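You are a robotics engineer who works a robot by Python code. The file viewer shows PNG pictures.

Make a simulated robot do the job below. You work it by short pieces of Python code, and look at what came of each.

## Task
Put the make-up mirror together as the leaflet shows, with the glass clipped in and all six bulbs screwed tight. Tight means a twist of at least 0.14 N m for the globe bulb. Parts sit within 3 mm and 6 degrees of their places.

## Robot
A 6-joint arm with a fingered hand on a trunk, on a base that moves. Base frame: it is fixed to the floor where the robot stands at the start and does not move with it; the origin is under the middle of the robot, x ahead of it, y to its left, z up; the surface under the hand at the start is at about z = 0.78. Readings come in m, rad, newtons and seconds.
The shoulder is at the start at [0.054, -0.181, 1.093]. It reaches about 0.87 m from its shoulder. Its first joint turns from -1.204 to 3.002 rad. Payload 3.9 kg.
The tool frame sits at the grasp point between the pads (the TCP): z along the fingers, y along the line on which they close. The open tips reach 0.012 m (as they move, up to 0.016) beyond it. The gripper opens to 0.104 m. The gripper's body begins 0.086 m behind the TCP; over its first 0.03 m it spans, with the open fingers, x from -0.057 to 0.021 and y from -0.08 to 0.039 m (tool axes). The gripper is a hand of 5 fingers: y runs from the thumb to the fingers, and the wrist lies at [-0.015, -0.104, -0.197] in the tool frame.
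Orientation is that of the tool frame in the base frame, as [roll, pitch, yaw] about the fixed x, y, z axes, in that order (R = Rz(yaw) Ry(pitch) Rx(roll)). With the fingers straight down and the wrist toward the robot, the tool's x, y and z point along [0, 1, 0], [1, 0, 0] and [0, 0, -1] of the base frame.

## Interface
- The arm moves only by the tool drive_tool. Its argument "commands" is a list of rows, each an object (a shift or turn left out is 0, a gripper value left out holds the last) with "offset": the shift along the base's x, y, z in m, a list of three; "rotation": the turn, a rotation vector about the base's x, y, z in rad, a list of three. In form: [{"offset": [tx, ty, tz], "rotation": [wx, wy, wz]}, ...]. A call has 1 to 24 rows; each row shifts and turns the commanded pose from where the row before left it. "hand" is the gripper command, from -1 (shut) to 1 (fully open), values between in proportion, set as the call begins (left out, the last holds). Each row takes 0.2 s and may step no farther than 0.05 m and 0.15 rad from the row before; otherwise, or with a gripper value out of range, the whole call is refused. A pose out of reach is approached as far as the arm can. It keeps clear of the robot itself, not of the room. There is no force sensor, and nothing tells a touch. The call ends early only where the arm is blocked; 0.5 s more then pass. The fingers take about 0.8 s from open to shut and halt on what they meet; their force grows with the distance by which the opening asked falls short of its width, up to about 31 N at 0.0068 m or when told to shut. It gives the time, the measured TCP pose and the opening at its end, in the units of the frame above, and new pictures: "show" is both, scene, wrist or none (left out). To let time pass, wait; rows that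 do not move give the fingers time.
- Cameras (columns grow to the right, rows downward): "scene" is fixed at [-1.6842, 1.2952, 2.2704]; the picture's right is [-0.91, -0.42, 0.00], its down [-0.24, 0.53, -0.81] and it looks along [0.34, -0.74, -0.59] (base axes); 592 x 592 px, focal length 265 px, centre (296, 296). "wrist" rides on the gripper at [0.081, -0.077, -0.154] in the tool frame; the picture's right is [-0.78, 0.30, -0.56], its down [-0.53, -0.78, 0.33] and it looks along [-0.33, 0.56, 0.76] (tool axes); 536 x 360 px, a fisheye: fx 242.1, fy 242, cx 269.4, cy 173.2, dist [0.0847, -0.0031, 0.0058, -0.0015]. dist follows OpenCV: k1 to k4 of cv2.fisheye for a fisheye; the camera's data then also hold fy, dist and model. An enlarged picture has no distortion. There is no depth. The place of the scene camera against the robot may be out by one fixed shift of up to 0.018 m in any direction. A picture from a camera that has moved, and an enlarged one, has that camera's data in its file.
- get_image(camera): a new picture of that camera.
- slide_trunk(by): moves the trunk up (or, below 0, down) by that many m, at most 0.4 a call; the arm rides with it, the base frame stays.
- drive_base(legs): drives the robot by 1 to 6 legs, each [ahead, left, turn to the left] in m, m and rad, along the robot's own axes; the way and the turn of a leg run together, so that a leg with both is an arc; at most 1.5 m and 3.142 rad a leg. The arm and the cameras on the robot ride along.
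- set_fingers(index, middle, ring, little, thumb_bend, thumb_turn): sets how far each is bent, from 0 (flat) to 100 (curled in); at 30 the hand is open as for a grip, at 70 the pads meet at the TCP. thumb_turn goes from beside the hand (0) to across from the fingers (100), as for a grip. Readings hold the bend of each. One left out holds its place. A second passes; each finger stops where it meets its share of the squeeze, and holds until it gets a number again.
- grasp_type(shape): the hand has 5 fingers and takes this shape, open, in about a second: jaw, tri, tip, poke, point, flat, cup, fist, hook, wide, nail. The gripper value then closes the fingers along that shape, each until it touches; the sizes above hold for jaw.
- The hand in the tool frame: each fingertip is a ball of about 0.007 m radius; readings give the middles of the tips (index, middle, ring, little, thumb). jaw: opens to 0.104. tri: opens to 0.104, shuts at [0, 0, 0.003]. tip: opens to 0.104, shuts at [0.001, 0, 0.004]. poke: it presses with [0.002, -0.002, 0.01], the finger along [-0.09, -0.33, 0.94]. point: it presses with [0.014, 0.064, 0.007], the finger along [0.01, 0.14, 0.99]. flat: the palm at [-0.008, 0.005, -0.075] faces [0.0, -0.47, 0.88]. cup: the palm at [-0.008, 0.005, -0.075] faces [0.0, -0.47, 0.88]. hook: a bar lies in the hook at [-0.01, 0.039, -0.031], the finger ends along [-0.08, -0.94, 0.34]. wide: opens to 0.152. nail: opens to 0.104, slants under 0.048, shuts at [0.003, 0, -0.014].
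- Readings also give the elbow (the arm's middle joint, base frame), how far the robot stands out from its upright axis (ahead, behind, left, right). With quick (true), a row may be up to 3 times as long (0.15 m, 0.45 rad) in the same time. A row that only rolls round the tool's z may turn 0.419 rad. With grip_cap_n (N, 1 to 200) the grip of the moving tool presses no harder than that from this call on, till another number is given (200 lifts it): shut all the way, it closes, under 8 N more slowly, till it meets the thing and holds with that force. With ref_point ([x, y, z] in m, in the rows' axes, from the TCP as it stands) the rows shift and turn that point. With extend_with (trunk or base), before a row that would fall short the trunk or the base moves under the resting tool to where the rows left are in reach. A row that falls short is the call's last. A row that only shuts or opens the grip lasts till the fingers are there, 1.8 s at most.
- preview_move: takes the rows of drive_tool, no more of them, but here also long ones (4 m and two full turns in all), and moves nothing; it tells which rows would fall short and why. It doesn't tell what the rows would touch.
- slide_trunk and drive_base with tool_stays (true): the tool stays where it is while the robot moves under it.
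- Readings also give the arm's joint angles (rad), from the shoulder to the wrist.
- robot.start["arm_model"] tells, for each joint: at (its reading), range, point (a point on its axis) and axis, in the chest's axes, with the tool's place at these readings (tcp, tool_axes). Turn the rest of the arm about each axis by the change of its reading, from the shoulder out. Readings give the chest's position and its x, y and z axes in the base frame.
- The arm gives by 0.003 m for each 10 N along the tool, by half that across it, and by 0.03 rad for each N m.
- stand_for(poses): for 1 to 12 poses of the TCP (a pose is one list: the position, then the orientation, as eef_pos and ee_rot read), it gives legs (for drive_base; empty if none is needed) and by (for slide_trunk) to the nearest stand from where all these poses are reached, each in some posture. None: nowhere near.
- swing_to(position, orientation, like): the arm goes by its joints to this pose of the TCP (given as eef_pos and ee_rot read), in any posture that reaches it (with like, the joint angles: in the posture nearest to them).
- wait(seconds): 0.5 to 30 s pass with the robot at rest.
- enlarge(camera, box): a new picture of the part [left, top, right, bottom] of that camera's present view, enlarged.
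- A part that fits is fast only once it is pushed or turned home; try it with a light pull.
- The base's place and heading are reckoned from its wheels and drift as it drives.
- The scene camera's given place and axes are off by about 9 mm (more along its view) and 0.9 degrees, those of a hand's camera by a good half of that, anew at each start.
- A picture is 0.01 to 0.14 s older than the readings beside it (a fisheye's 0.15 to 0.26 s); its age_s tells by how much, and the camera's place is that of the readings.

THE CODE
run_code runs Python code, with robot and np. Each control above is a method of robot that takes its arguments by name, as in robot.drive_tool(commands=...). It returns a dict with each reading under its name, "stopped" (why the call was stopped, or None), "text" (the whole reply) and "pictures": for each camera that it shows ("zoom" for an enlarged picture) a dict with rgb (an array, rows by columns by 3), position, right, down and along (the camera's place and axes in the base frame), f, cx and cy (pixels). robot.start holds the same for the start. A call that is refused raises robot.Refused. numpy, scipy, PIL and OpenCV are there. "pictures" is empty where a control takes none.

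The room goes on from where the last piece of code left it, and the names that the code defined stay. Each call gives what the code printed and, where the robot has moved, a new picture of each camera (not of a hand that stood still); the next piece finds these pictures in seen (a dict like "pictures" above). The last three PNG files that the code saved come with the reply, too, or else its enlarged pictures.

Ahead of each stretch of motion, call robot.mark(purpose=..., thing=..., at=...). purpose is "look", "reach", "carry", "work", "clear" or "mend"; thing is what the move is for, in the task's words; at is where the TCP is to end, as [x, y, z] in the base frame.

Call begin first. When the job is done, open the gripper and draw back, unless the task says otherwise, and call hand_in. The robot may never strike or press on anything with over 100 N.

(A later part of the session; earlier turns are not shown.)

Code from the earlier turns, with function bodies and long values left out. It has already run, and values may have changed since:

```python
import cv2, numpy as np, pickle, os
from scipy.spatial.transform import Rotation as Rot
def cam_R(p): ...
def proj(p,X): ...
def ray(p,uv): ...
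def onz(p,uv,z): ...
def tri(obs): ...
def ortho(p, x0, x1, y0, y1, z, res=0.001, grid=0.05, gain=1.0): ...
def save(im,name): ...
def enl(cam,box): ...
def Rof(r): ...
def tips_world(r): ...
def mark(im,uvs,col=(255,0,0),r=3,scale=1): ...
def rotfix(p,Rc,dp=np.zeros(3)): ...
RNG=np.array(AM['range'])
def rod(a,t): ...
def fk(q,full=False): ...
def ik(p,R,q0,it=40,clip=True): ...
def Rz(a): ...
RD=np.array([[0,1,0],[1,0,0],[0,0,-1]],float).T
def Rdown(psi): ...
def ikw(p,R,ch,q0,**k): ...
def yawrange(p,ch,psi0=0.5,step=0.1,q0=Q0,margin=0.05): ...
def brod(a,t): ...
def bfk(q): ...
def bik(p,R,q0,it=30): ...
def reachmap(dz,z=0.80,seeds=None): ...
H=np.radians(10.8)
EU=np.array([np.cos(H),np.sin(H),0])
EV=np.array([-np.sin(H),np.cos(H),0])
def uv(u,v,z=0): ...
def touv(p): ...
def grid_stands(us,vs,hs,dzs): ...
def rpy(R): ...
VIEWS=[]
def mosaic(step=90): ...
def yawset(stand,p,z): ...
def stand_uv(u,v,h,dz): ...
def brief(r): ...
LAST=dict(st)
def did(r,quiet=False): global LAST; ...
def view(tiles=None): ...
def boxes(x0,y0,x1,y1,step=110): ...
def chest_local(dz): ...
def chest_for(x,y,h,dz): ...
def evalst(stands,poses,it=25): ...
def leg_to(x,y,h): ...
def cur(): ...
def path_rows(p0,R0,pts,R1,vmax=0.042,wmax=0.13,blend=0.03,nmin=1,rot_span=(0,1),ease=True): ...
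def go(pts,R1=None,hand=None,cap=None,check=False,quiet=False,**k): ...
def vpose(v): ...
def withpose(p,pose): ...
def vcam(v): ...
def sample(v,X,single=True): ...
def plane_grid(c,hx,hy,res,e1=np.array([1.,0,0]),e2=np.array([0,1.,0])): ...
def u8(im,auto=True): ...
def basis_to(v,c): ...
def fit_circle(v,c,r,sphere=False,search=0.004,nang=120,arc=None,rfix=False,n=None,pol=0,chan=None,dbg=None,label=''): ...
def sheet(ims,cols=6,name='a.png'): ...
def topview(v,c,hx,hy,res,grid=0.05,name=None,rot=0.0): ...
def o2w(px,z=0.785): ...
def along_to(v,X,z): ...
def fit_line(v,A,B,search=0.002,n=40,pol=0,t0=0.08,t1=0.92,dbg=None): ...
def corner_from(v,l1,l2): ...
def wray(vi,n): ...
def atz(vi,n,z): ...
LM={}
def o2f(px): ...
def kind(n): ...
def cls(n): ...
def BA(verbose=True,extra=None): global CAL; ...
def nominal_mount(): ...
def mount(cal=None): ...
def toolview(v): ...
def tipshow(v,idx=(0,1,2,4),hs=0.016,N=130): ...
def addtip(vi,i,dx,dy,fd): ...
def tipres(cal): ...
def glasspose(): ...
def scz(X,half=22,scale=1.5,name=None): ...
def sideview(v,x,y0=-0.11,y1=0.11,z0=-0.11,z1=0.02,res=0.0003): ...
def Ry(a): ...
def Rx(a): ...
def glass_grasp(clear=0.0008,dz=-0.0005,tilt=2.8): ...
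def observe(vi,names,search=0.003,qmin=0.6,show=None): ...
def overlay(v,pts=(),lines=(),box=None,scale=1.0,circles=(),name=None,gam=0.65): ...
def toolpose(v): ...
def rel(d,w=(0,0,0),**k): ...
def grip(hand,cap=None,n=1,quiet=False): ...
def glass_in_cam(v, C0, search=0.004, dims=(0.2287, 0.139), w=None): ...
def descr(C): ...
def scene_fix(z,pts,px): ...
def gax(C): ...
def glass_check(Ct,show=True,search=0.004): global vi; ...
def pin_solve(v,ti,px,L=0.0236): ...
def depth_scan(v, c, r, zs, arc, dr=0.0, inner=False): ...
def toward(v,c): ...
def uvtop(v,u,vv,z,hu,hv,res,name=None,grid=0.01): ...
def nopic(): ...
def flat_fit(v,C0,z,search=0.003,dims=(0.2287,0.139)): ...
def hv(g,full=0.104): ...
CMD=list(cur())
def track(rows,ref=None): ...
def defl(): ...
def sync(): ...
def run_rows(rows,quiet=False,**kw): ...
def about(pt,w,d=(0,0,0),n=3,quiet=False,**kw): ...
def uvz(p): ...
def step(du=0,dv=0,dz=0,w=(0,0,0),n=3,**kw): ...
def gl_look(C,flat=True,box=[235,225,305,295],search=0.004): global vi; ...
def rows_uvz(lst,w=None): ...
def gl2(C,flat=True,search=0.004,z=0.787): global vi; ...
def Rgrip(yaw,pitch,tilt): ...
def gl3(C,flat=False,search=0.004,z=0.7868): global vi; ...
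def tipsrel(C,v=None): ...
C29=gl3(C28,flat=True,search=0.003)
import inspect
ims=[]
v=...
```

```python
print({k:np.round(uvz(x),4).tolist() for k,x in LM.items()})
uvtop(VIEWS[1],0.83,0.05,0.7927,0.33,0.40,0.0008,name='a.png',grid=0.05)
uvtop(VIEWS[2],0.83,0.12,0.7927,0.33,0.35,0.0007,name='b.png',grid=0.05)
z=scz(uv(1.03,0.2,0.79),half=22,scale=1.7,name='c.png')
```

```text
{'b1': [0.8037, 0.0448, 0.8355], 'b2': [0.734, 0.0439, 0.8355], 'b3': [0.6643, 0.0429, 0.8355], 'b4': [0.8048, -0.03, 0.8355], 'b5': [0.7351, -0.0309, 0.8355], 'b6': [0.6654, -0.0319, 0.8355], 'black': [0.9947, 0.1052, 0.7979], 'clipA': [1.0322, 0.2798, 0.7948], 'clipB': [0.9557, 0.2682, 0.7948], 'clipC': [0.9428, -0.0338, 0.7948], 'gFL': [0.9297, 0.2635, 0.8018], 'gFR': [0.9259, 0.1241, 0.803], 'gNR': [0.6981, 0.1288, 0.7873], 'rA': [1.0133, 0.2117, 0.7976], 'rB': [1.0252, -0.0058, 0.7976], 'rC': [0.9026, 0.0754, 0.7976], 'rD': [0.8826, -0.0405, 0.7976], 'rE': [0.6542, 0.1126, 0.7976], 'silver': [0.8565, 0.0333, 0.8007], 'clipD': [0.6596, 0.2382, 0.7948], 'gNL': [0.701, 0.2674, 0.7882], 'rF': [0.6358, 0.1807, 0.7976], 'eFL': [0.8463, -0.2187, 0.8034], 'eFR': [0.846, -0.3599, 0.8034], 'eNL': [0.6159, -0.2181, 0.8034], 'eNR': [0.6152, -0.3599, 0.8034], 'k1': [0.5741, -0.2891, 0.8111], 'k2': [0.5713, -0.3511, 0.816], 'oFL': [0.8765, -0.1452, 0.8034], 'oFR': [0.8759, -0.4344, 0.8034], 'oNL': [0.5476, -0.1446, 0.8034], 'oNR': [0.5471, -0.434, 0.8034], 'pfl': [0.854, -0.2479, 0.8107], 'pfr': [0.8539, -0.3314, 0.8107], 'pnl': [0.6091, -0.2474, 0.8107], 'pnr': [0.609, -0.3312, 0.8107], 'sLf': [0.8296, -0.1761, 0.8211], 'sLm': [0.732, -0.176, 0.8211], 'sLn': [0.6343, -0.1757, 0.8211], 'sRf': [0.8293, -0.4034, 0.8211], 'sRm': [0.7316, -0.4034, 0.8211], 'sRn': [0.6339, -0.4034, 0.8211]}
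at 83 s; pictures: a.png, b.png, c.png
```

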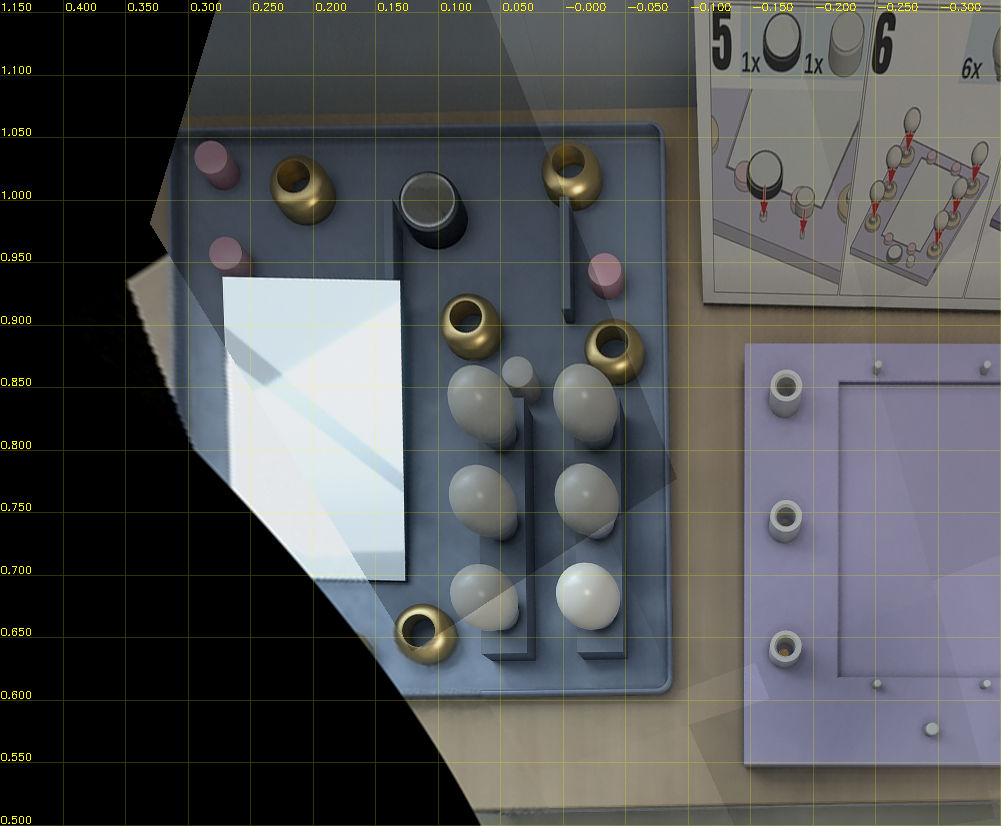

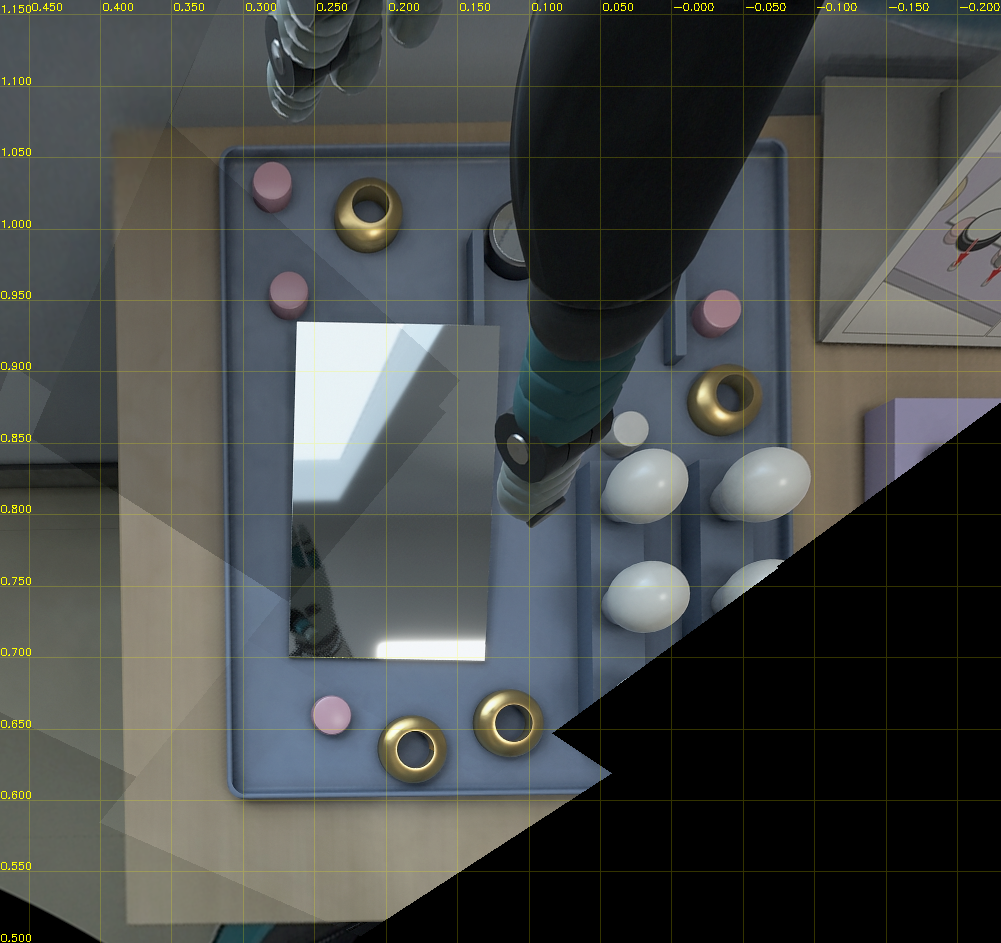

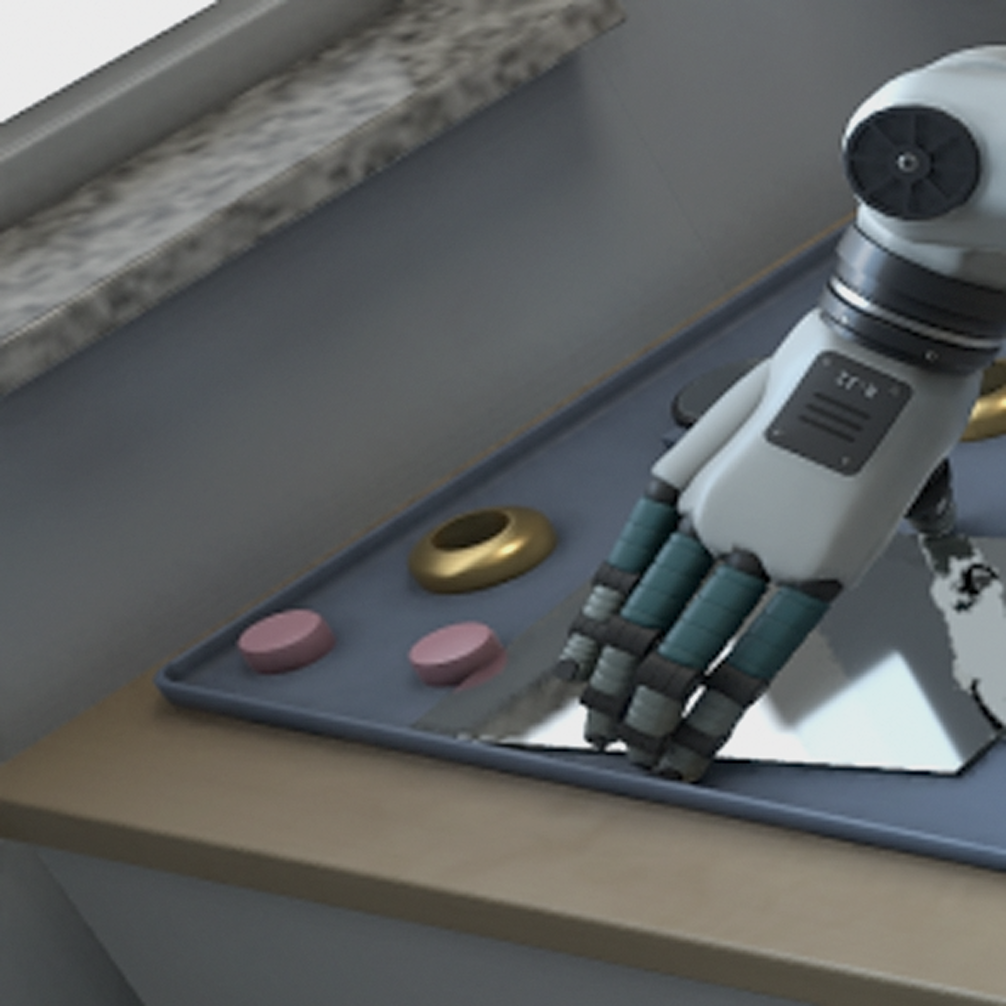

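```python
ims=[]
for i in (1,2,3,4):
    v=VIEWS[i]; P,Rc=vpose(v); print(i,np.round(uvz(P),3))
uvtop(VIEWS[2],1.07,0.25,0.780,0.06,0.2,0.0004,name='a.png',grid=0.01)
uvtop(VIEWS[2],1.07,0.55,0.0,0.35,0.35,0.001,name='b.png',grid=0.05)
z=scz(uv(1.05,0.5,0.45),half=70,scale=1.7,name='c.png')
```

```text
1 [ 0.501 -0.139  1.237]
2 [0.656 0.292 1.238]
3 [0.726 0.111 1.087]
4 [0.726 0.111 1.087]
Traceback (most recent call last):
  File "code80", line 6, in <module>
    z=scz(uv(1.05,0.5,0.45),half=70,scale=1.7,name='c.png')
  File "code26", line 3, in scz
    c=proj(rotfix(S0,RS),np.array(X)); z=enl('scene',[c[0]-half,c[1]-half,c[0]+half,c[1]+half]); z=rotfix(z,RS)
                                         ~~~^^^^^^^^^^^^^^^^^^^^^^^^^^^^^^^^^^^^^^^^^^^^^^^^^^^
  File "code6", line 56, in enl
    def enl(cam,box): return robot.enlarge(camera=cam,box=[float(b) for b in box])['pictures']['zoom']
                             ~~~~~~~~~~~~~^^^^^^^^^^^^^^^^^^^^^^^^^^^^^^^^^^^^^^^^
Refused: -1.9352690175324483 is not a number from 0 to 592
at 83 s; pictures: a.png, b.png
```

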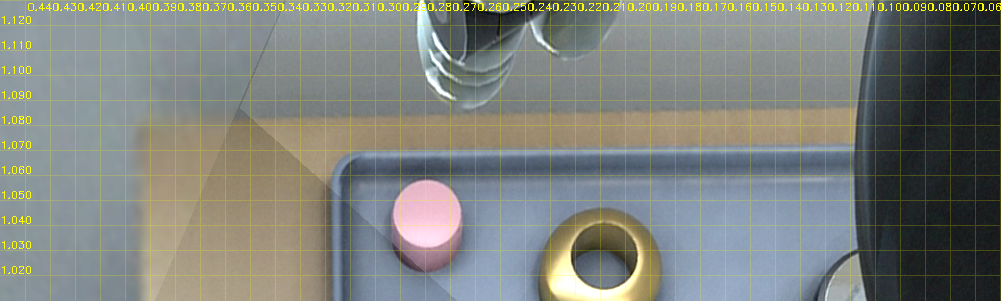

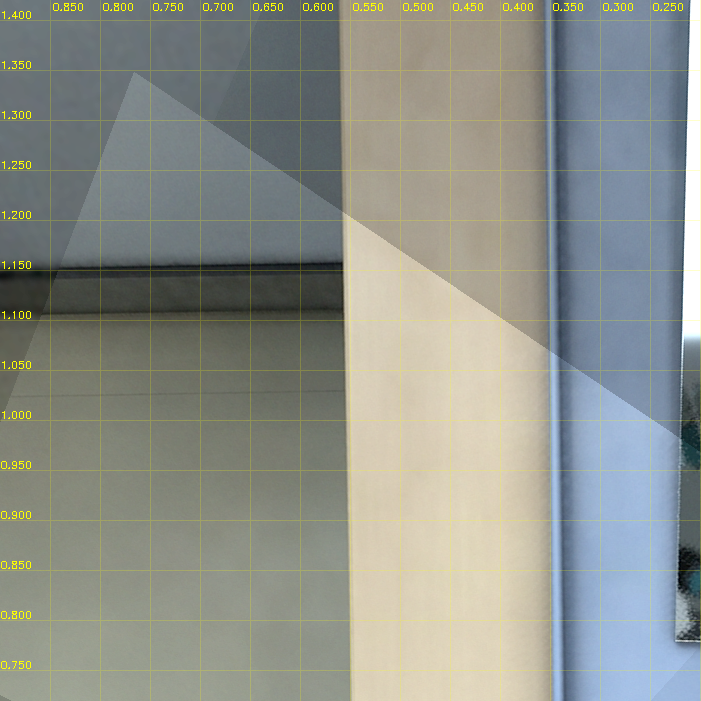

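```python
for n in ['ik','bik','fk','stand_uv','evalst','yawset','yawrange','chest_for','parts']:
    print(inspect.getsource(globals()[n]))
print(np.array([uvz(x) for x in C29]))
print(RD, robot.start['arm_model'])
```

```text
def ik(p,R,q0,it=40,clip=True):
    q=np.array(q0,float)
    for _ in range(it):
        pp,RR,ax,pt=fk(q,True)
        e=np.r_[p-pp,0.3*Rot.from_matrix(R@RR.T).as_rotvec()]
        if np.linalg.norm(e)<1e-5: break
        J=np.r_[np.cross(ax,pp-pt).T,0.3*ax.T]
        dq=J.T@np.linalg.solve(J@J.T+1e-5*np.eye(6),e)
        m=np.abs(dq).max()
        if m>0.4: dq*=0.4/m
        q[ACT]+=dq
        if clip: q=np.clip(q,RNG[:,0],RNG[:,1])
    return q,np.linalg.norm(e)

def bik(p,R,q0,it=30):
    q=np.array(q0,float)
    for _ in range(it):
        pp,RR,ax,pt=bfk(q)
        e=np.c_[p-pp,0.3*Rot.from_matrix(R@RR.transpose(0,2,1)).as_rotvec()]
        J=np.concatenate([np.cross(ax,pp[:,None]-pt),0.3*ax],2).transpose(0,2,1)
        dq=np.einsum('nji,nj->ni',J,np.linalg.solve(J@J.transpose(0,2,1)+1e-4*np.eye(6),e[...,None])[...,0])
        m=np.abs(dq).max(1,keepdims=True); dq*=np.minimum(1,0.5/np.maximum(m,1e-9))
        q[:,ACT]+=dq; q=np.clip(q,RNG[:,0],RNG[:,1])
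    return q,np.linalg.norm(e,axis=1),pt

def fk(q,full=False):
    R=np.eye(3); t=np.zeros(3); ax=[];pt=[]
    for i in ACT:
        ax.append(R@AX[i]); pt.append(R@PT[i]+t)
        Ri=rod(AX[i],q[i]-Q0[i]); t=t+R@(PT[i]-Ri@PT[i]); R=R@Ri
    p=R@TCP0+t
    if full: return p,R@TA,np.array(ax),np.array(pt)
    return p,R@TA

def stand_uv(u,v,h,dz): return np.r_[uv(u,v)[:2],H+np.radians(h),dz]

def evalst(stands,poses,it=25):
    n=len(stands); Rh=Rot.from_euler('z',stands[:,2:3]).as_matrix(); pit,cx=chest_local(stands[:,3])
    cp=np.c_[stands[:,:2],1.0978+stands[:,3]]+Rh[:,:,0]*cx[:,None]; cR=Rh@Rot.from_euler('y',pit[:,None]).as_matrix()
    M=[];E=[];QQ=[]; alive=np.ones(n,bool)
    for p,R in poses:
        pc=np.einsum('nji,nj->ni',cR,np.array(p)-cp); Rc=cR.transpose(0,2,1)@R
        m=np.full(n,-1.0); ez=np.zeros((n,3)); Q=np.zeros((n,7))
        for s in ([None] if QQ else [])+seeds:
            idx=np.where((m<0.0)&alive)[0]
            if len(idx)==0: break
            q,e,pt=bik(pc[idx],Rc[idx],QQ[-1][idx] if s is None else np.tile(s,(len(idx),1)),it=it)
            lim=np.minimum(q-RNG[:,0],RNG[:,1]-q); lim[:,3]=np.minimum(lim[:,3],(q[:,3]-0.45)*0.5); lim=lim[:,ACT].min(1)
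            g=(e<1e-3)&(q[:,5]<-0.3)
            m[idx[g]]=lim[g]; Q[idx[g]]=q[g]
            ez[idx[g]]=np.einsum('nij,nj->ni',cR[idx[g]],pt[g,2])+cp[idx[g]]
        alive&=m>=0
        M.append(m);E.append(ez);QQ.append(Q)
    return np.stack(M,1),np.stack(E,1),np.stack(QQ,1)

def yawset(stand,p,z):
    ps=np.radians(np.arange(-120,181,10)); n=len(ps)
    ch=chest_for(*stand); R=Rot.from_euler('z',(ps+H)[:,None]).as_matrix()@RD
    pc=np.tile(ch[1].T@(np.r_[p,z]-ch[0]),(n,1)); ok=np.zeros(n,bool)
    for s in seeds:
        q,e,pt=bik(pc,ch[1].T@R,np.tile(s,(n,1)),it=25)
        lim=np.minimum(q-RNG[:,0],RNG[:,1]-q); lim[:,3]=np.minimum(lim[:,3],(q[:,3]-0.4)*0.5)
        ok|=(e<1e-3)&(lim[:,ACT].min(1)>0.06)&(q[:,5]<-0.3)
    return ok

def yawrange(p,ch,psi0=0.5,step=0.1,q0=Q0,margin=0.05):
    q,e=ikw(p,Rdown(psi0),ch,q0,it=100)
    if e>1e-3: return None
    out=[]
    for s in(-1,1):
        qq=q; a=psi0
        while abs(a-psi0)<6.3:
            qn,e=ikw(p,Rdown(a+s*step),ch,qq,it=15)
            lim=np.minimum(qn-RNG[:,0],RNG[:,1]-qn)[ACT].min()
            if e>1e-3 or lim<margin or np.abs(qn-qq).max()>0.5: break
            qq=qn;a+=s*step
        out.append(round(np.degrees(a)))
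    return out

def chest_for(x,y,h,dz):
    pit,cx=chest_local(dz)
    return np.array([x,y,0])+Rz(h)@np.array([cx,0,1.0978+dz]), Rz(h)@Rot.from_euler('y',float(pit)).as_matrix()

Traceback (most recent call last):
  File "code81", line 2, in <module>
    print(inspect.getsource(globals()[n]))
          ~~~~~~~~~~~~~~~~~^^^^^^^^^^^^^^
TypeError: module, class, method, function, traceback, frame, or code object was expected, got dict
at 83 s; pictures: none, as the robot has not moved
```

```python
print(np.array([uvz(x) for x in C29])); print(RD); print(RNG)
from scipy.optimize import minimize
def simpush(C,start,moves,corner=True,mu=0.35,ds=0.002):
    # C: 4x2 uv corners; finger start uv (ball centre); quasi-static, rim at v=.329, rib corner
    c=C.mean(0); a=C[0]+C[1]-C[2]-C[3]; th=np.arctan2(a[1],a[0]); f=np.array(start,float)
    hl,hw=0.11435,0.0695
    if corner: G=np.array([[1,1],[1,-1],[-1,-1],[-1,1]])*[hl,hw]
    else: G=np.array([[x,y] for x in np.linspace(-.85,.85,6) for y in np.linspace(-.75,.75,4)])*[hl,hw]
    K=np.array([[1,1],[1,-1],[-1,-1],[-1,1]])*[hl,hw]; out=[]
    for mv in moves:
        mv=np.array(mv,float); n=int(np.ceil(np.linalg.norm(mv)/ds))
        for _ in range(n):
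            d=mv/n; R=Rz(th)[:2,:2]; l=R.T@(f+d-c); g=np.abs(l)-[hl,hw]; k=np.argmax(g)
            if g[k]<0.0063:
                nl=np.zeros(2); nl[k]=-np.sign(l[k]); nw=R@nl; tw=np.array([-nw[1],nw[0]]); r=f+nw*0.0063-c; pen=0.0063-g[k]
                Gw=G@R.T; Kw=K@R.T
                vel=lambda x,p: x[:2]+x[2]/0.1*np.stack([-p[...,1],p[...,0]],-1)
                Fn=0.6
                for it in range(3):
                    cost=lambda x: np.sqrt((vel(x,Gw)**2).sum(1)+1e-4).mean()+mu*Fn*np.sqrt((vel(x,r)@tw-d@tw*1000)**2+1e-4)
                    cons=[dict(type='eq',fun=lambda x: vel(x,r)@nw-pen*1000),dict(type='ineq',fun=lambda x:(0.3305-(c+Kw)[:,1])*1000-vel(x,Kw)[:,1])]
                    x=minimize(cost,np.r_[nw*pen*1000,0],constraints=cons,method='SLSQP').x
                    V=vel(x,Gw); Fn=max(0.1,(V/np.sqrt((V**2).sum(1)+1e-4)[:,None]).mean(0)@nw)
                c=c+x[:2]/1000; th+=x[2]/100
            f=f+d
        out.append((np.degrees(th),c+K@Rz(th)[:2,:2].T))
    return out
Cu=np.array([uvz(x)[:2] for x in C29])
for cor in(True,False):
    for mv in([(-0.03,0),(-0.03,0),(-0.01,0)],[(-0.03,-0.012),(-0.03,-0.012),(-0.01,-0.015)],[(-0.03,-0.02),(-0.03,-0.012),(-0.01,-0.02)]):
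        o=simpush(Cu,(0.9685,0.207),mv,cor); print(cor,mv)
        for t,K in o: print('   %.1f'%t,K.round(3).tolist())
```

```text
[[0.9413 0.3321 0.7859]
 [0.9651 0.1951 0.7859]
 [0.7398 0.1559 0.7859]
 [0.716  0.2928 0.7859]]
[[ 0.  1.  0.]
 [ 1.  0.  0.]
 [ 0.  0. -1.]]
[[-1.1519  2.9671]
 [-0.4014  2.5656]
 [ 0.      0.    ]
 [ 0.0349  2.5133]
 [-2.8623  2.8623]
 [-2.0071  2.0071]
 [-3.002   3.002 ]]
True [(-0.03, 0), (-0.03, 0), (-0.01, 0)]
   7.0 [[0.917, 0.33], [0.934, 0.193], [0.707, 0.165], [0.69, 0.303]]
   4.2 [[0.893, 0.33], [0.903, 0.192], [0.675, 0.175], [0.665, 0.314]]
   3.3 [[0.885, 0.33], [0.893, 0.192], [0.665, 0.179], [0.657, 0.317]]
True [(-0.03, -0.012), (-0.03, -0.012), (-0.01, -0.015)]
   4.5 [[0.922, 0.32], [0.933, 0.182], [0.705, 0.164], [0.694, 0.302]]
   -1.0 [[0.904, 0.309], [0.902, 0.17], [0.673, 0.174], [0.676, 0.313]]
   -3.7 [[0.901, 0.3], [0.892, 0.161], [0.664, 0.176], [0.672, 0.314]]
True [(-0.03, -0.02), (-0.03, -0.012), (-0.01, -0.02)]
   3.1 [[0.925, 0.313], [0.933, 0.174], [0.705, 0.162], [0.697, 0.301]]
   -2.5 [[0.908, 0.301], [0.902, 0.162], [0.673, 0.172], [0.679, 0.311]]
   -5.0 [[0.904, 0.293], [0.892, 0.154], [0.664, 0.174], [0.676, 0.313]]
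False [(-0.03, 0), (-0.03, 0), (-0.01, 0)]
   4.4 [[0.923, 0.328], [0.934, 0.189], [0.706, 0.172], [0.695, 0.31]]
   -0.0 [[0.902, 0.327], [0.902, 0.188], [0.673, 0.188], [0.674, 0.327]]
   -0.9 [[0.894, 0.327], [0.892, 0.188], [0.663, 0.192], [0.665, 0.33]]
False [(-0.03, -0.012), (-0.03, -0.012), (-0.01, -0.015)]
   1.5 [[0.929, 0.321], [0.933, 0.182], [0.704, 0.176], [0.7, 0.315]]
   -5.7 [[0.915, 0.308], [0.901, 0.17], [0.673, 0.192], [0.687, 0.33]]
   -8.6 [[0.911, 0.296], [0.891, 0.159], [0.665, 0.193], [0.685, 0.33]]
False [(-0.03, -0.02), (-0.03, -0.012), (-0.01, -0.02)]
   -1.1 [[0.935, 0.313], [0.932, 0.174], [0.703, 0.178], [0.706, 0.317]]
   -7.7 [[0.919, 0.3], [0.9, 0.162], [0.674, 0.193], [0.692, 0.33]]
   -10.2 [[0.916, 0.29], [0.892, 0.153], [0.667, 0.194], [0.691, 0.33]]
at 83 s; pictures: none, as the robot has not moved
```

```python
v=VIEWS[-1]
z=enl('wrist',[228,285,278,335]); 
ims=[cv2.resize(u8(z['rgb'].astype(float)**0.55*13),(500,500))]
def crop_at(v,X,half,n=500):
    P,Rc=vpose(v); d=X-P; L=np.linalg.norm(d); d=d/L; p_,R_=toolpose(v); e1=-R_[:,2]-d*(d@-R_[:,2]); e1/=np.linalg.norm(e1); e2=np.cross(e1,d)
    return u8(np.maximum(0,sample(v,plane_grid(X,half,half,2*half/n,e1,e2)))**0.55*13)[:n,:n]
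for i in (0,1,2,7,20):
    v=VIEWS[i]; p_,R_=toolpose(v); X=p_+R_@np.array(v['r']['fingertips'][4])
    ims.append(cv2.resize(crop_at(v,X,0.022),(500,500)))
sheet(ims,cols=3,name='a.png')
uvtop(VIEWS[2],0.98,-0.10,0.780,0.15,0.1,0.0004,name='b.png',grid=0.02)
z=scz(uv(1.0,-0.12,0.82),half=22,scale=1.7,name='c.png')
```

```text
at 83 s; pictures: a.png, b.png, c.png
```

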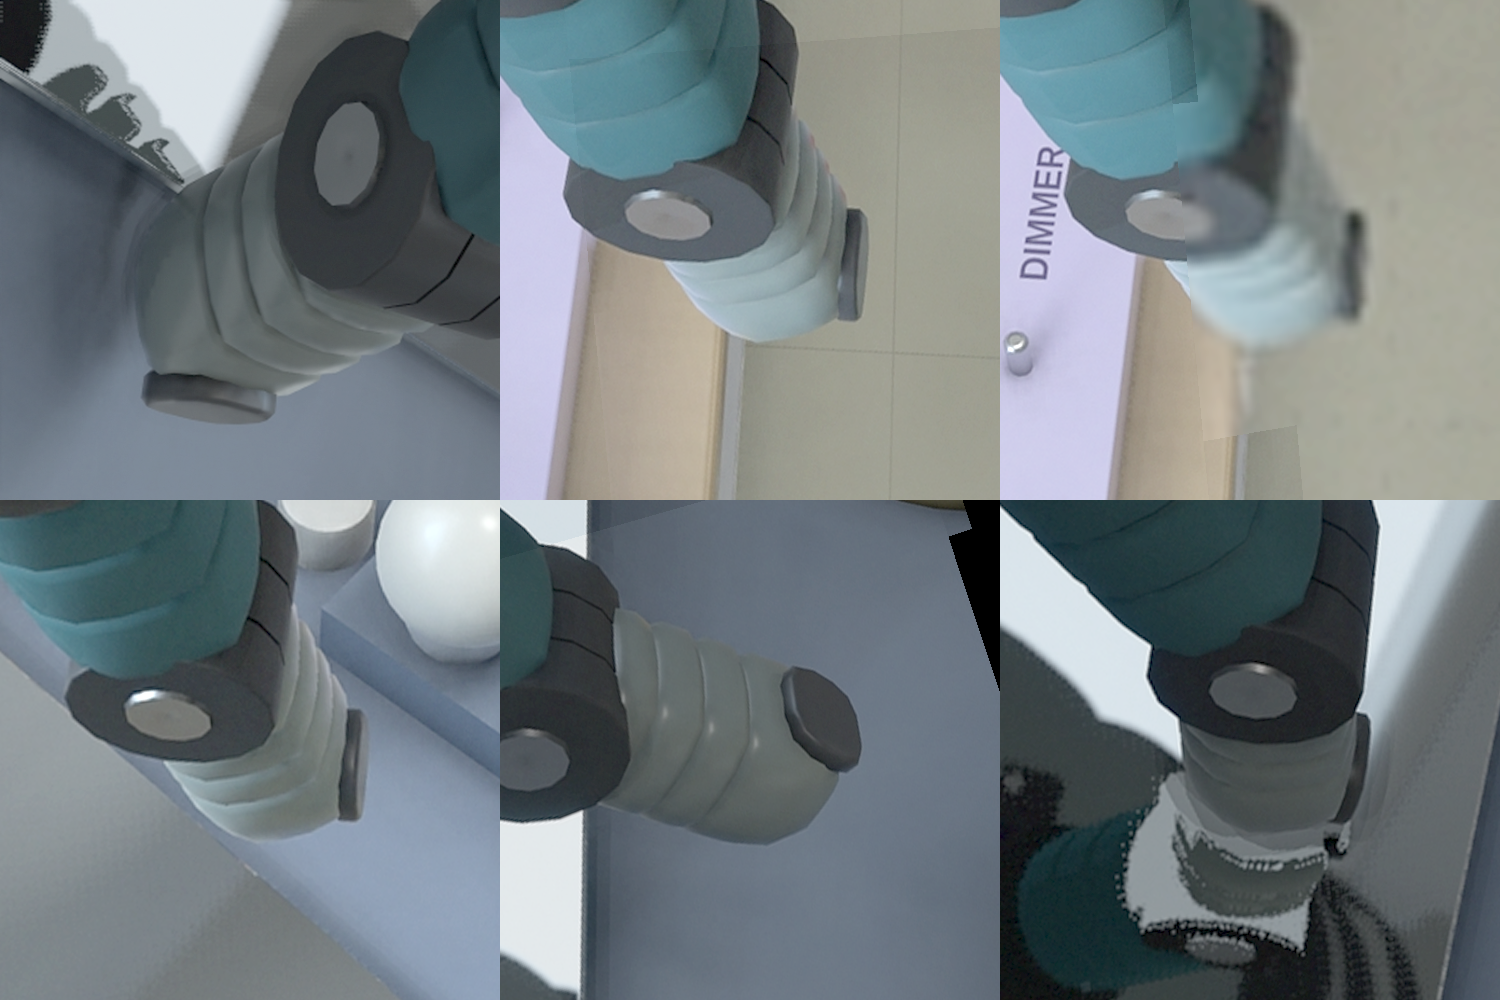

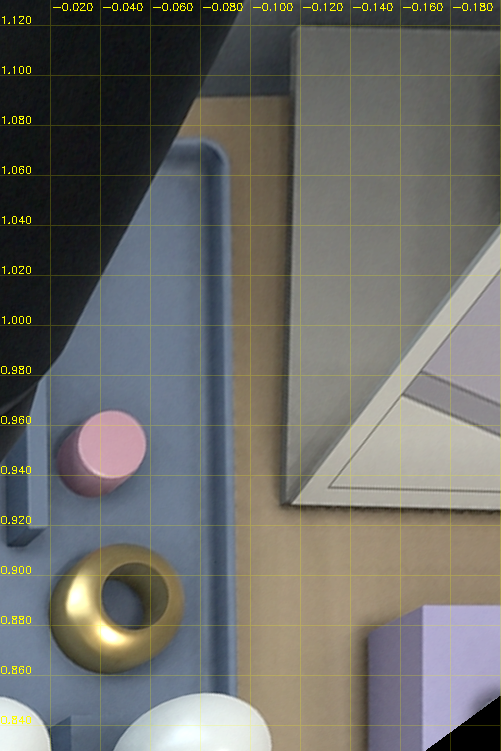

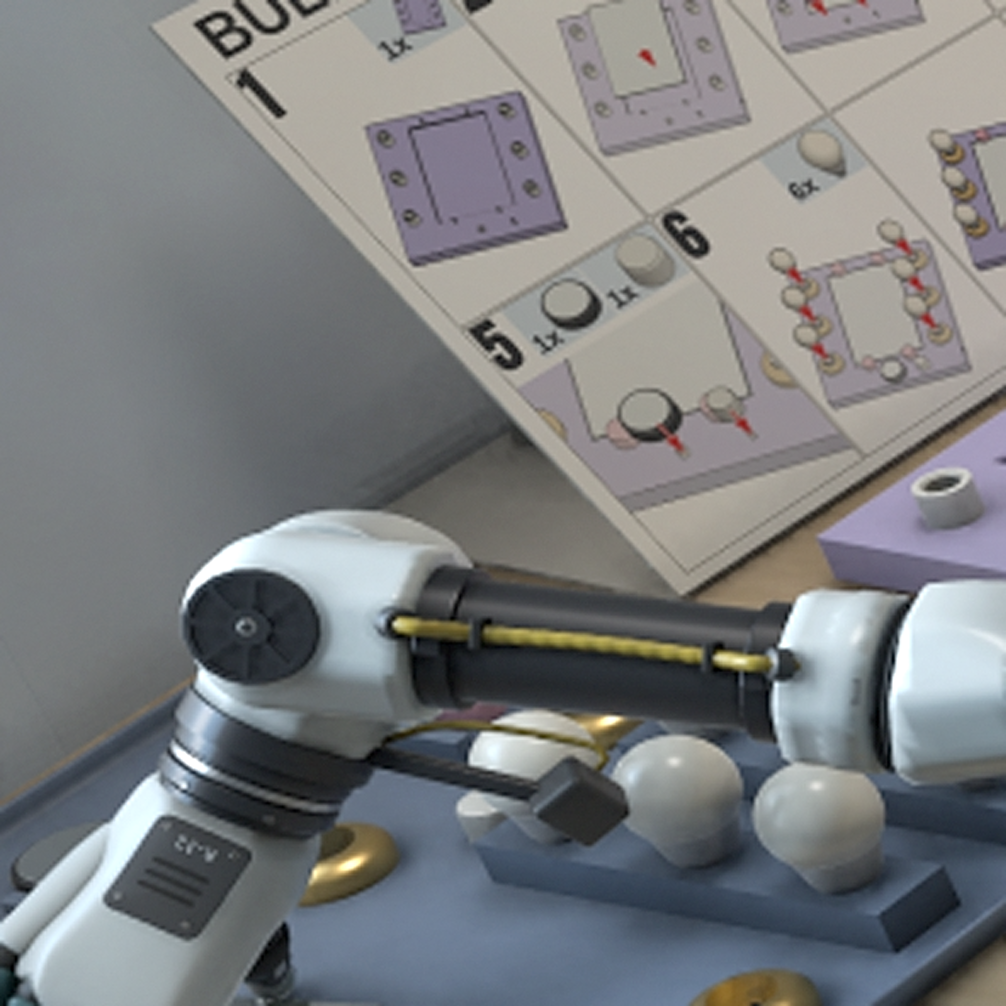

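```python
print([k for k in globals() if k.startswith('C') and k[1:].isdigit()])
for k in [k for k in globals() if k.startswith('C') and k[1:].isdigit()]:
    C=globals()[k]
    if np.shape(C)==(4,3): print(k,np.array([uvz(x) for x in C]).round(4)[[1,2]].tolist())
for i,v0 in zip(range(24,31),[0.165,0.170,0.174,0.175,0.179,0.183,0.186]):
    v=VIEWS[i]; p_,R_=toolpose(v); T=p_+R_@np.array(v['r']['fingertips'][4]); t=uvz(T)
    l=fit_line(v,uv(0.76,v0,0.7867),uv(0.805,v0,0.7867),search=0.008,n=40)
    P,Rc=vpose(v); n=Rc@l['n']
    # point on plane at u of the thumb, z=top
    A=uv(t[0],0,0.7867); s=-((A-P)@n)/(EV@n); 
    print(i,'thumb',np.round(t,4),'edge v %.4f  gap %.1f mm'%(s,(s-t[1])*1000),'q',round(l['q'],2))
```

```text
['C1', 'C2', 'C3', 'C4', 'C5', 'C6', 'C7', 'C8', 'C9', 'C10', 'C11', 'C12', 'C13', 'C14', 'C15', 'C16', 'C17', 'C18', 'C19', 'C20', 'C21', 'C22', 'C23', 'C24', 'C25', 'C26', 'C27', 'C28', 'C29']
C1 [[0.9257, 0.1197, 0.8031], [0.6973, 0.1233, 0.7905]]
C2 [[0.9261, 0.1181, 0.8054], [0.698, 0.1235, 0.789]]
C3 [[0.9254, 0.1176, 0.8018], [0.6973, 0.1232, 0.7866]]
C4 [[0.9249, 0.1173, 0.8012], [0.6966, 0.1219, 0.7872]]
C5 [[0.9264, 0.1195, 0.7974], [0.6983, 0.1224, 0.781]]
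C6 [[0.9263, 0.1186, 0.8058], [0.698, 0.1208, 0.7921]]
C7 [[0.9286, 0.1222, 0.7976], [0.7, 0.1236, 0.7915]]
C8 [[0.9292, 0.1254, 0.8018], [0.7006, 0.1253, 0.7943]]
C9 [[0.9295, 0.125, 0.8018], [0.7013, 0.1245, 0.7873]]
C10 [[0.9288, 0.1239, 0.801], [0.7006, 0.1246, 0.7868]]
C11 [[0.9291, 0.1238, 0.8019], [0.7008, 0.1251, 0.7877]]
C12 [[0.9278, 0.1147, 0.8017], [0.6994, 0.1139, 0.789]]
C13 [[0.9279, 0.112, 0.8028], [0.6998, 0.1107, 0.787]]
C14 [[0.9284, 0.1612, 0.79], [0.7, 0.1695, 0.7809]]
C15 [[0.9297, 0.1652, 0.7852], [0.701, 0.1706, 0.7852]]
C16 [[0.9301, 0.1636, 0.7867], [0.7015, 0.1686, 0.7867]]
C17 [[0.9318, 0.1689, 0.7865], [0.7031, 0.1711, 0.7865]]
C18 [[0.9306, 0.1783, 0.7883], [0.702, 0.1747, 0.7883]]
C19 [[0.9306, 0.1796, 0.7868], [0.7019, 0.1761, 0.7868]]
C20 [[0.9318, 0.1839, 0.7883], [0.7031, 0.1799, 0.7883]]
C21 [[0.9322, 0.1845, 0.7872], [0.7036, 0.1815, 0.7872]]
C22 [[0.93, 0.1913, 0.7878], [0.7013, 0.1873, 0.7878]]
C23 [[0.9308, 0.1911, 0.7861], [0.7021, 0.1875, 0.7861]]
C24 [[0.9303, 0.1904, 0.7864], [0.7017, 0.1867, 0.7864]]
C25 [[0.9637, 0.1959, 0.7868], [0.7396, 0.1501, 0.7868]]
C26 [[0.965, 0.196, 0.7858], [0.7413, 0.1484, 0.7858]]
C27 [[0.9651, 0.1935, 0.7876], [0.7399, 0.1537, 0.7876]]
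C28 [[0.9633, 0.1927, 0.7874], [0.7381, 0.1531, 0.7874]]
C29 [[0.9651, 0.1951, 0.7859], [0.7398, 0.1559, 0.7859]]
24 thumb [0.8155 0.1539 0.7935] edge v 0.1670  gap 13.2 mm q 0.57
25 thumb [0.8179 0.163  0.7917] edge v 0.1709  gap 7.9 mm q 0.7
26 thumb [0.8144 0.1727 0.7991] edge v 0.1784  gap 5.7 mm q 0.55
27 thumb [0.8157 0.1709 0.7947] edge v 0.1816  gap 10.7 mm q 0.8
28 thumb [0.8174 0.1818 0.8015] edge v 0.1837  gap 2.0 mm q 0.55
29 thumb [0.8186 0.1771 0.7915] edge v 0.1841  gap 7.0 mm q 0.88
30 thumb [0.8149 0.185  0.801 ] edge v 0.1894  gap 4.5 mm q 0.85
at 83 s; pictures: none, as the robot has not moved
```

```python
T=tips_world(LAST); print(np.array([uvz(t) for t in T]).round(4)); defl()
p_,R_=toolpose(VIEWS[-1]); print(np.array([uvz(t) for t in p_+np.array(LAST['fingertips'])@R_.T]).round(4))
Cu=np.array([uvz(x)[:2] for x in C29])
for cor in(True,False):
    for mv in([(0.10,-0.010)],[(0.095,0.0),(0,-0.014)],[(0.10,0.0),(-0.008,-0.016)]):
        o=simpush(Cu,(0.828,0.3195),mv,cor); t,K=o[-1]; print(cor,mv,'\n   %.1f'%t,K.round(3).tolist())
        a=(K[1]-K[2])/0.2287; s=K[2]+a*0.008+np.array([a[1],-a[0]])*0.007
        for d in (0.03,0.04):
            o=simpush(K,s,[(-0.7*d*0.6,d)],cor); t,K2=o[-1]; print('      then %.1f'%t,K2.round(3).tolist())
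bx,by,bh=LAST['robot x, y, heading']; st=np.array([[bx,by,bh,0.10]])
def Rclip(yaw,tilt=0): # yaw in table frame deg, tilt about glass normal
    return Rdown(H+np.radians(yaw))
poses=[(uv(0.659,0.26,0.79),Rclip(0)),(uv(0.659,0.26,0.79),Rclip(20)),(uv(0.745,0.142,0.79),Rclip(0)),(uv(0.72,0.178,0.79),Rclip(-18))]
ey=Rz(H-np.radians(7))[:,1]
poses+=[(uv(0.705,0.178,0.80),Rot.from_rotvec(-ey*np.radians(b)).as_matrix()@Rclip(-18)) for b in(20,42,55)]
for ps in poses:
    M,E,Q=evalst(st,[ps]); print(M.round(2),uvz(E[0,0]).round(2),Q[0,0].round(2))
```

```text
[[0.8166 0.3187 0.7902]
 [0.8286 0.3181 0.7948]
 [0.84   0.321  0.8053]
 [0.8438 0.3184 0.8303]
 [0.851  0.1699 0.7935]]
  defl uvz mm [-0.3  2.8  7.8] rot [0.0441 0.007  0.0003]
[[0.8161 0.3187 0.7914]
 [0.8281 0.3181 0.796 ]
 [0.8395 0.321  0.8065]
 [0.8433 0.3185 0.8315]
 [0.8508 0.17   0.7949]]
True [(0.1, -0.01)] 
   3.5 [[0.958, 0.305], [0.967, 0.166], [0.738, 0.152], [0.73, 0.291]]
      then -3.4 [[0.963, 0.308], [0.954, 0.169], [0.726, 0.183], [0.734, 0.321]]
      then -5.5 [[0.97, 0.309], [0.957, 0.17], [0.729, 0.192], [0.743, 0.33]]
True [(0.095, 0.0), (0, -0.014)] 
   2.5 [[0.953, 0.301], [0.959, 0.162], [0.731, 0.152], [0.725, 0.29]]
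      then -4.4 [[0.957, 0.303], [0.946, 0.164], [0.718, 0.182], [0.729, 0.32]]
      then -6.8 [[0.958, 0.303], [0.941, 0.165], [0.714, 0.192], [0.731, 0.33]]
True [(0.1, 0.0), (-0.008, -0.016)] 
   2.0 [[0.954, 0.298], [0.959, 0.159], [0.73, 0.151], [0.725, 0.29]]
      then -4.9 [[0.957, 0.301], [0.945, 0.162], [0.718, 0.182], [0.73, 0.32]]
      then -7.3 [[0.958, 0.301], [0.94, 0.163], [0.714, 0.192], [0.731, 0.33]]
False [(0.1, -0.01)] 
   1.3 [[0.958, 0.304], [0.961, 0.165], [0.732, 0.16], [0.729, 0.299]]
      then -8.6 [[0.967, 0.294], [0.947, 0.156], [0.72, 0.191], [0.741, 0.328]]
      then -12.4 [[0.985, 0.281], [0.955, 0.145], [0.732, 0.194], [0.761, 0.33]]
False [(0.095, 0.0), (0, -0.014)] 
   -0.1 [[0.956, 0.299], [0.956, 0.16], [0.727, 0.161], [0.727, 0.3]]
      then -9.9 [[0.965, 0.289], [0.941, 0.152], [0.716, 0.191], [0.74, 0.328]]
      then -15.5 [[0.983, 0.269], [0.946, 0.135], [0.726, 0.196], [0.763, 0.33]]
False [(0.1, 0.0), (-0.008, -0.016)] 
   -0.8 [[0.957, 0.297], [0.955, 0.158], [0.726, 0.161], [0.728, 0.3]]
      then -10.5 [[0.965, 0.286], [0.94, 0.15], [0.715, 0.192], [0.74, 0.328]]
      then -16.0 [[0.983, 0.267], [0.944, 0.134], [0.725, 0.197], [0.763, 0.33]]
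[[-1.]] [0. 0. 0.] [0. 0. 0. 0. 0. 0. 0.]
[[-1.]] [0. 0. 0.] [0. 0. 0. 0. 0. 0. 0.]
[[0.25]] [0.36 0.05 0.89] [ 0.34 -0.15  0.    1.67 -0.43 -1.35  0.43]
[[0.07]] [0.34 0.1  0.91] [ 0.36 -0.33  0.    1.55 -0.78 -1.38  0.77]
[[-1.]] [0. 0. 0.] [0. 0. 0. 0. 0. 0. 0.]
[[0.04]] [0.23 0.06 0.89] [-0.01 -0.36  0.    1.5  -1.79 -0.73  1.69]
[[0.12]] [0.24 0.04 0.88] [-0.02 -0.28  0.    1.38 -2.16 -0.81  2.13]
at 83 s; pictures: none, as the robot has not moved
```

```python
def Rroll(yaw,gam,pitch=0): # psi=+90 hand, yaw of glass (table deg), clockwise roll gam (left side up), pitch index-down
    ex=Rz(H+np.radians(yaw))[:,0]
    return Rot.from_rotvec(ex*np.radians(gam)).as_matrix()@Rdown(H+np.radians(yaw+90))@Ry(np.radians(-pitch))
print(np.round(Rz(-H)@Rroll(0,30),2))
PA=[(uv(0.745,0.142,0.79),Rclip(0)),(uv(0.72,0.18,0.79),Rclip(-18)),(uv(0.659,0.26,0.79),Rclip(0))]
PT_=[(uv(0.705,0.18,0.80),Rot.from_rotvec(-ey*np.radians(b)).as_matrix()@Rclip(-18)) for b in(20,45)]
PB=[(uv(0.74,0.215,0.805),Rroll(-9,30)),(uv(0.83,0.25,0.88),Rroll(0,40)),(uv(0.83,0.25,0.95),Rroll(0,0))]
S=np.array([stand_uv(u,v,h,dz) for u in(0.195,0.15,0.10,0.05) for v in np.arange(0.0,0.55,0.05) for h in range(-30,70,10) for dz in(0.0,0.05,0.10,0.15)])
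M,E,Q=evalst(S,PA+PT_+PB); sc=np.minimum(M.min(1),(E[:,:,2].min(1)-0.83)*3)
o=np.argsort(-sc)[:15]
for i in o: print(np.round(touv(np.r_[S[i,:2],0]),3),round(np.degrees(S[i,2]-H)),S[i,3],M[i].round(2),E[i,:,2].min().round(2))
sc=np.minimum(M[:,:5].min(1),(E[:,:5,2].min(1)-0.83)*3); o=np.argsort(-sc)[:8]; print()
for i in o: print(np.round(touv(np.r_[S[i,:2],0]),3),round(np.degrees(S[i,2]-H)),S[i,3],M[i].round(2),E[i,:5,2].min().round(2))
```

```text
[[-1.    0.    0.  ]
 [ 0.    0.87  0.5 ]
 [ 0.    0.5  -0.87]]
[0.15 0.  ] 60 0.15 [0.61 0.45 0.39 0.45 0.4  0.57 0.27 0.39] 0.92
[0.195 0.25 ] 40 0.15 [0.56 0.57 0.39 0.55 0.54 0.51 0.33 0.44] 0.92
[0.195 0.   ] 60 0.15 [0.57 0.41 0.28 0.35 0.33 0.65 0.42 0.52] 0.92
[0.195 0.15 ] 50 0.15 [0.56 0.47 0.32 0.44 0.42 0.48 0.4  0.56] 0.92
[0.15 0.05] 60 0.15 [0.64 0.43 0.46 0.54 0.47 0.57 0.29 0.46] 0.92
[0.15 0.1 ] 50 0.15 [0.65 0.51 0.35 0.44 0.42 0.55 0.25 0.42] 0.92
[0.15 0.15] 50 0.15 [0.69 0.5  0.45 0.56 0.51 0.53 0.25 0.46] 0.92
[0.195 0.2  ] 40 0.15 [0.6  0.54 0.24 0.39 0.42 0.6  0.35 0.36] 0.92
[0.15 0.2 ] 50 0.15 [0.63 0.53 0.58 0.67 0.56 0.23 0.23 0.49] 0.92
[0.195 0.3  ] 40 0.15 [0.56 0.53 0.42 0.55 0.62 0.22 0.28 0.55] 0.93
[0.15 0.05] 50 0.15 [0.6  0.48 0.27 0.35 0.35 0.54 0.22 0.35] 0.92
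[0.195 0.1  ] 50 0.15 [0.64 0.48 0.22 0.33 0.34 0.65 0.41 0.45] 0.92
[0.195 0.3  ] 30 0.15 [0.64 0.64 0.35 0.52 0.56 0.51 0.21 0.25] 0.92
[0.195 0.25 ] 30 0.15 [0.67 0.47 0.19 0.36 0.43 0.54 0.25 0.23] 0.92
[0.15 0.  ] 50 0.15 [0.53 0.4  0.21 0.28 0.29 0.51 0.16 0.26] 0.93

[0.1 0.4] 40 0.15 [ 0.57  0.63  0.58  0.6   0.51  0.04 -1.   -1.  ] 1.0
[0.15 0.45] 30 0.15 [ 0.6   0.66  0.51  0.63  0.53  0.13 -1.   -1.  ] 1.0
[0.195 0.5  ] 20 0.15 [ 0.61  0.67  0.48  0.68  0.53  0.12 -1.   -1.  ] 0.99
[0.1  0.45] 30 0.15 [ 0.5   0.57  0.66  0.6   0.46 -1.   -1.   -1.  ] 0.99
[0.05 0.3 ] 50 0.15 [ 0.54  0.59  0.69  0.62  0.48  0.04 -1.   -1.  ] 0.98
[0.15 0.5 ] 30 0.15 [ 0.56  0.64  0.53  0.46  0.44 -1.   -1.   -1.  ] 1.03
[0.05 0.4 ] 40 0.15 [ 0.47  0.53  0.66  0.57  0.44 -1.   -1.   -1.  ] 0.99
[0.1 0.5] 30 0.15 [ 0.46  0.55  0.68  0.57  0.43 -1.   -1.   -1.  ] 1.02
at 83 s; pictures: none, as the robot has not moved
```

```python
def goc(pts,R1=None,hand=None,cap=None,check=False,**k):
    p0,R0=CMD
    if np.ndim(pts[0])==0: pts=[pts]
    if R1 is None: R1=R0
    rows=path_rows(p0,R0,pts,R1,**k)
    if check:
        print(len(rows),robot.preview_move(commands=rows[:24])['text'])
        if check=='only': return
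    kw={}
    if hand is not None: kw['hand']=float(hand)
    if cap is not None: kw['grip_cap_n']=cap
    r=run_rows(rows,**kw); print('  n',len(rows)); defl(); return r
def rv(ax,deg): return Rot.from_rotvec(np.array(ax)*np.radians(deg)).as_matrix()
p,R=cur(); tipI=np.array([0.006,0.0755,-0.0085])
R1=rv(EU,-7)@R
X0=uv(0.8195,0.3185,0.7900); X1=uv(0.922,0.3175,0.7898); X2=uv(0.925,0.3075,0.7898)
print(uvz(X0-R1@tipI),uvz(X2-R1@tipI), uvz(X2-R1@tipI+R1@np.array([0,-0.075,-0.008])))
goc([X0-R1@tipI,X1-R1@tipI,X2-R1@tipI],R1,check='only',vmax=0.02,rot_span=(0,0.15))
robot.mark(purpose='mend',thing='glass (turn it toward the rib)',at=[float(x) for x in X2-R1@tipI])
goc(X0-R1@tipI,R1,vmax=0.012,wmax=0.06)
print(np.array([uvz(t) for t in tips_world(LAST)]).round(4),LAST['fingertips'])
```

```text
[0.845  0.2471 0.7975] [0.9505 0.2361 0.7973] [0.9619 0.1637 0.8154]
8 would fall short: row 6, 7 (row 6: the arm is stretched; short by 0.003 m and 0.0 rad; the last pose is in reach with the trunk moved by -0.15 m; with extend_with the robot looks for a place from which the rows are in reach)
fingertips at the last pose, as now bent (base frame): [[0.854, 0.481, 0.792], [0.866, 0.483, 0.796], [0.876, 0.489, 0.807], [0.88, 0.49, 0.833], [0.914, 0.342, 0.814]]
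t 84.6 stop None pos [0.7821, 0.4035, 0.8005] rot [-2.997, 0.556, -2.665] gap 0.1356 q [0.7, -0.024, 0.0, 1.239, 0.394, -1.269, -1.527] base [0.1493, 0.1325, 0.658] elbow [0.4528, 0.1475, 0.9497]
  n 3
  defl uvz mm [-1.1  2.7  3. ] rot [ 0.0284  0.0088 -0.0045]
[[0.8173 0.3177 0.7917]
 [0.8339 0.3248 0.804 ]
 [0.8453 0.3286 0.8141]
 [0.8494 0.3283 0.8392]
 [0.8556 0.1761 0.8159]] [[0.0099, 0.0725, -0.0063], [-0.0118, 0.0744, -0.0076], [-0.0274, 0.0745, -0.0098], [-0.0439, 0.0703, -0.0287], [0.0001, -0.0758, -0.0073]]
at 85 s; pictures: scene, wrist
```

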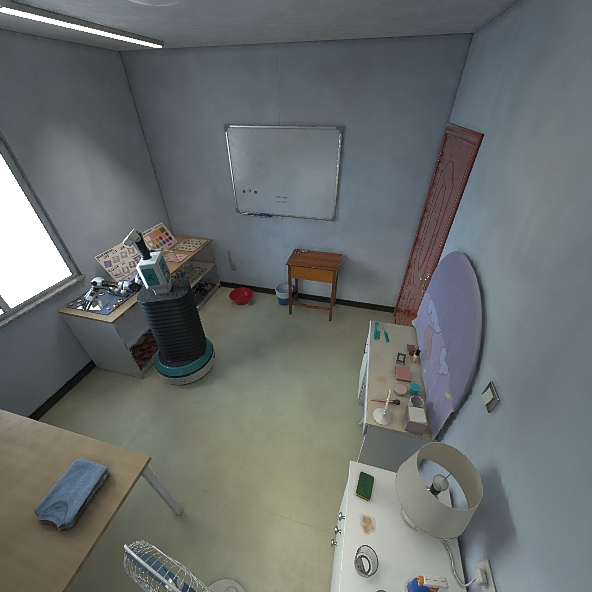

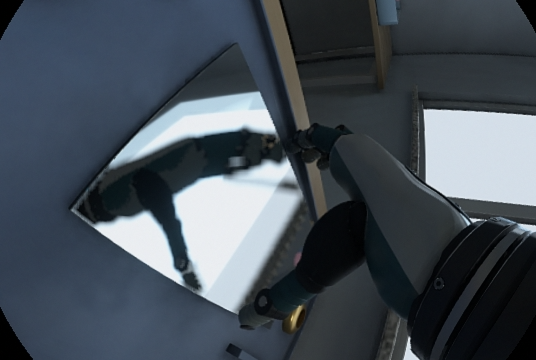

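```python
v=view([[280,105,350,175],[85,130,205,270],[130,30,270,170],[200,270,320,360]]); vi=len(VIEWS)-1
C30=flat_fit(v,C29,0.7868); print(np.array([uvz(x) for x in C30]).round(4)); descr(C30)
z=scz(tips_world(LAST)[0],half=8)
z0=VIEWS[39]['tiles']
sheet([u8(v['tiles'][0]['rgb'].astype(float)**0.55*13),u8(z['rgb'].astype(float)**0.8*3)],cols=2)
r=robot.get_image(camera='wrist'); print({k:r[k] for k in r if k in('fingertips','eef_pos','ee_rot','bend','time')})
```

```text
edges q [0.24, 0.68, 0.98, 0.64] res [-0.2  0.2 -1.2  1.2  1.4 -1.5]
[[0.9408 0.3301 0.7867]
 [0.9644 0.1932 0.7867]
 [0.739  0.1544 0.7867]
 [0.7154 0.2914 0.7867]]
c [0.7796 0.3954 0.7867] yaw 20.56 pitch 0.00 roll 0.00
{}
at 85 s; pictures: a.png
```

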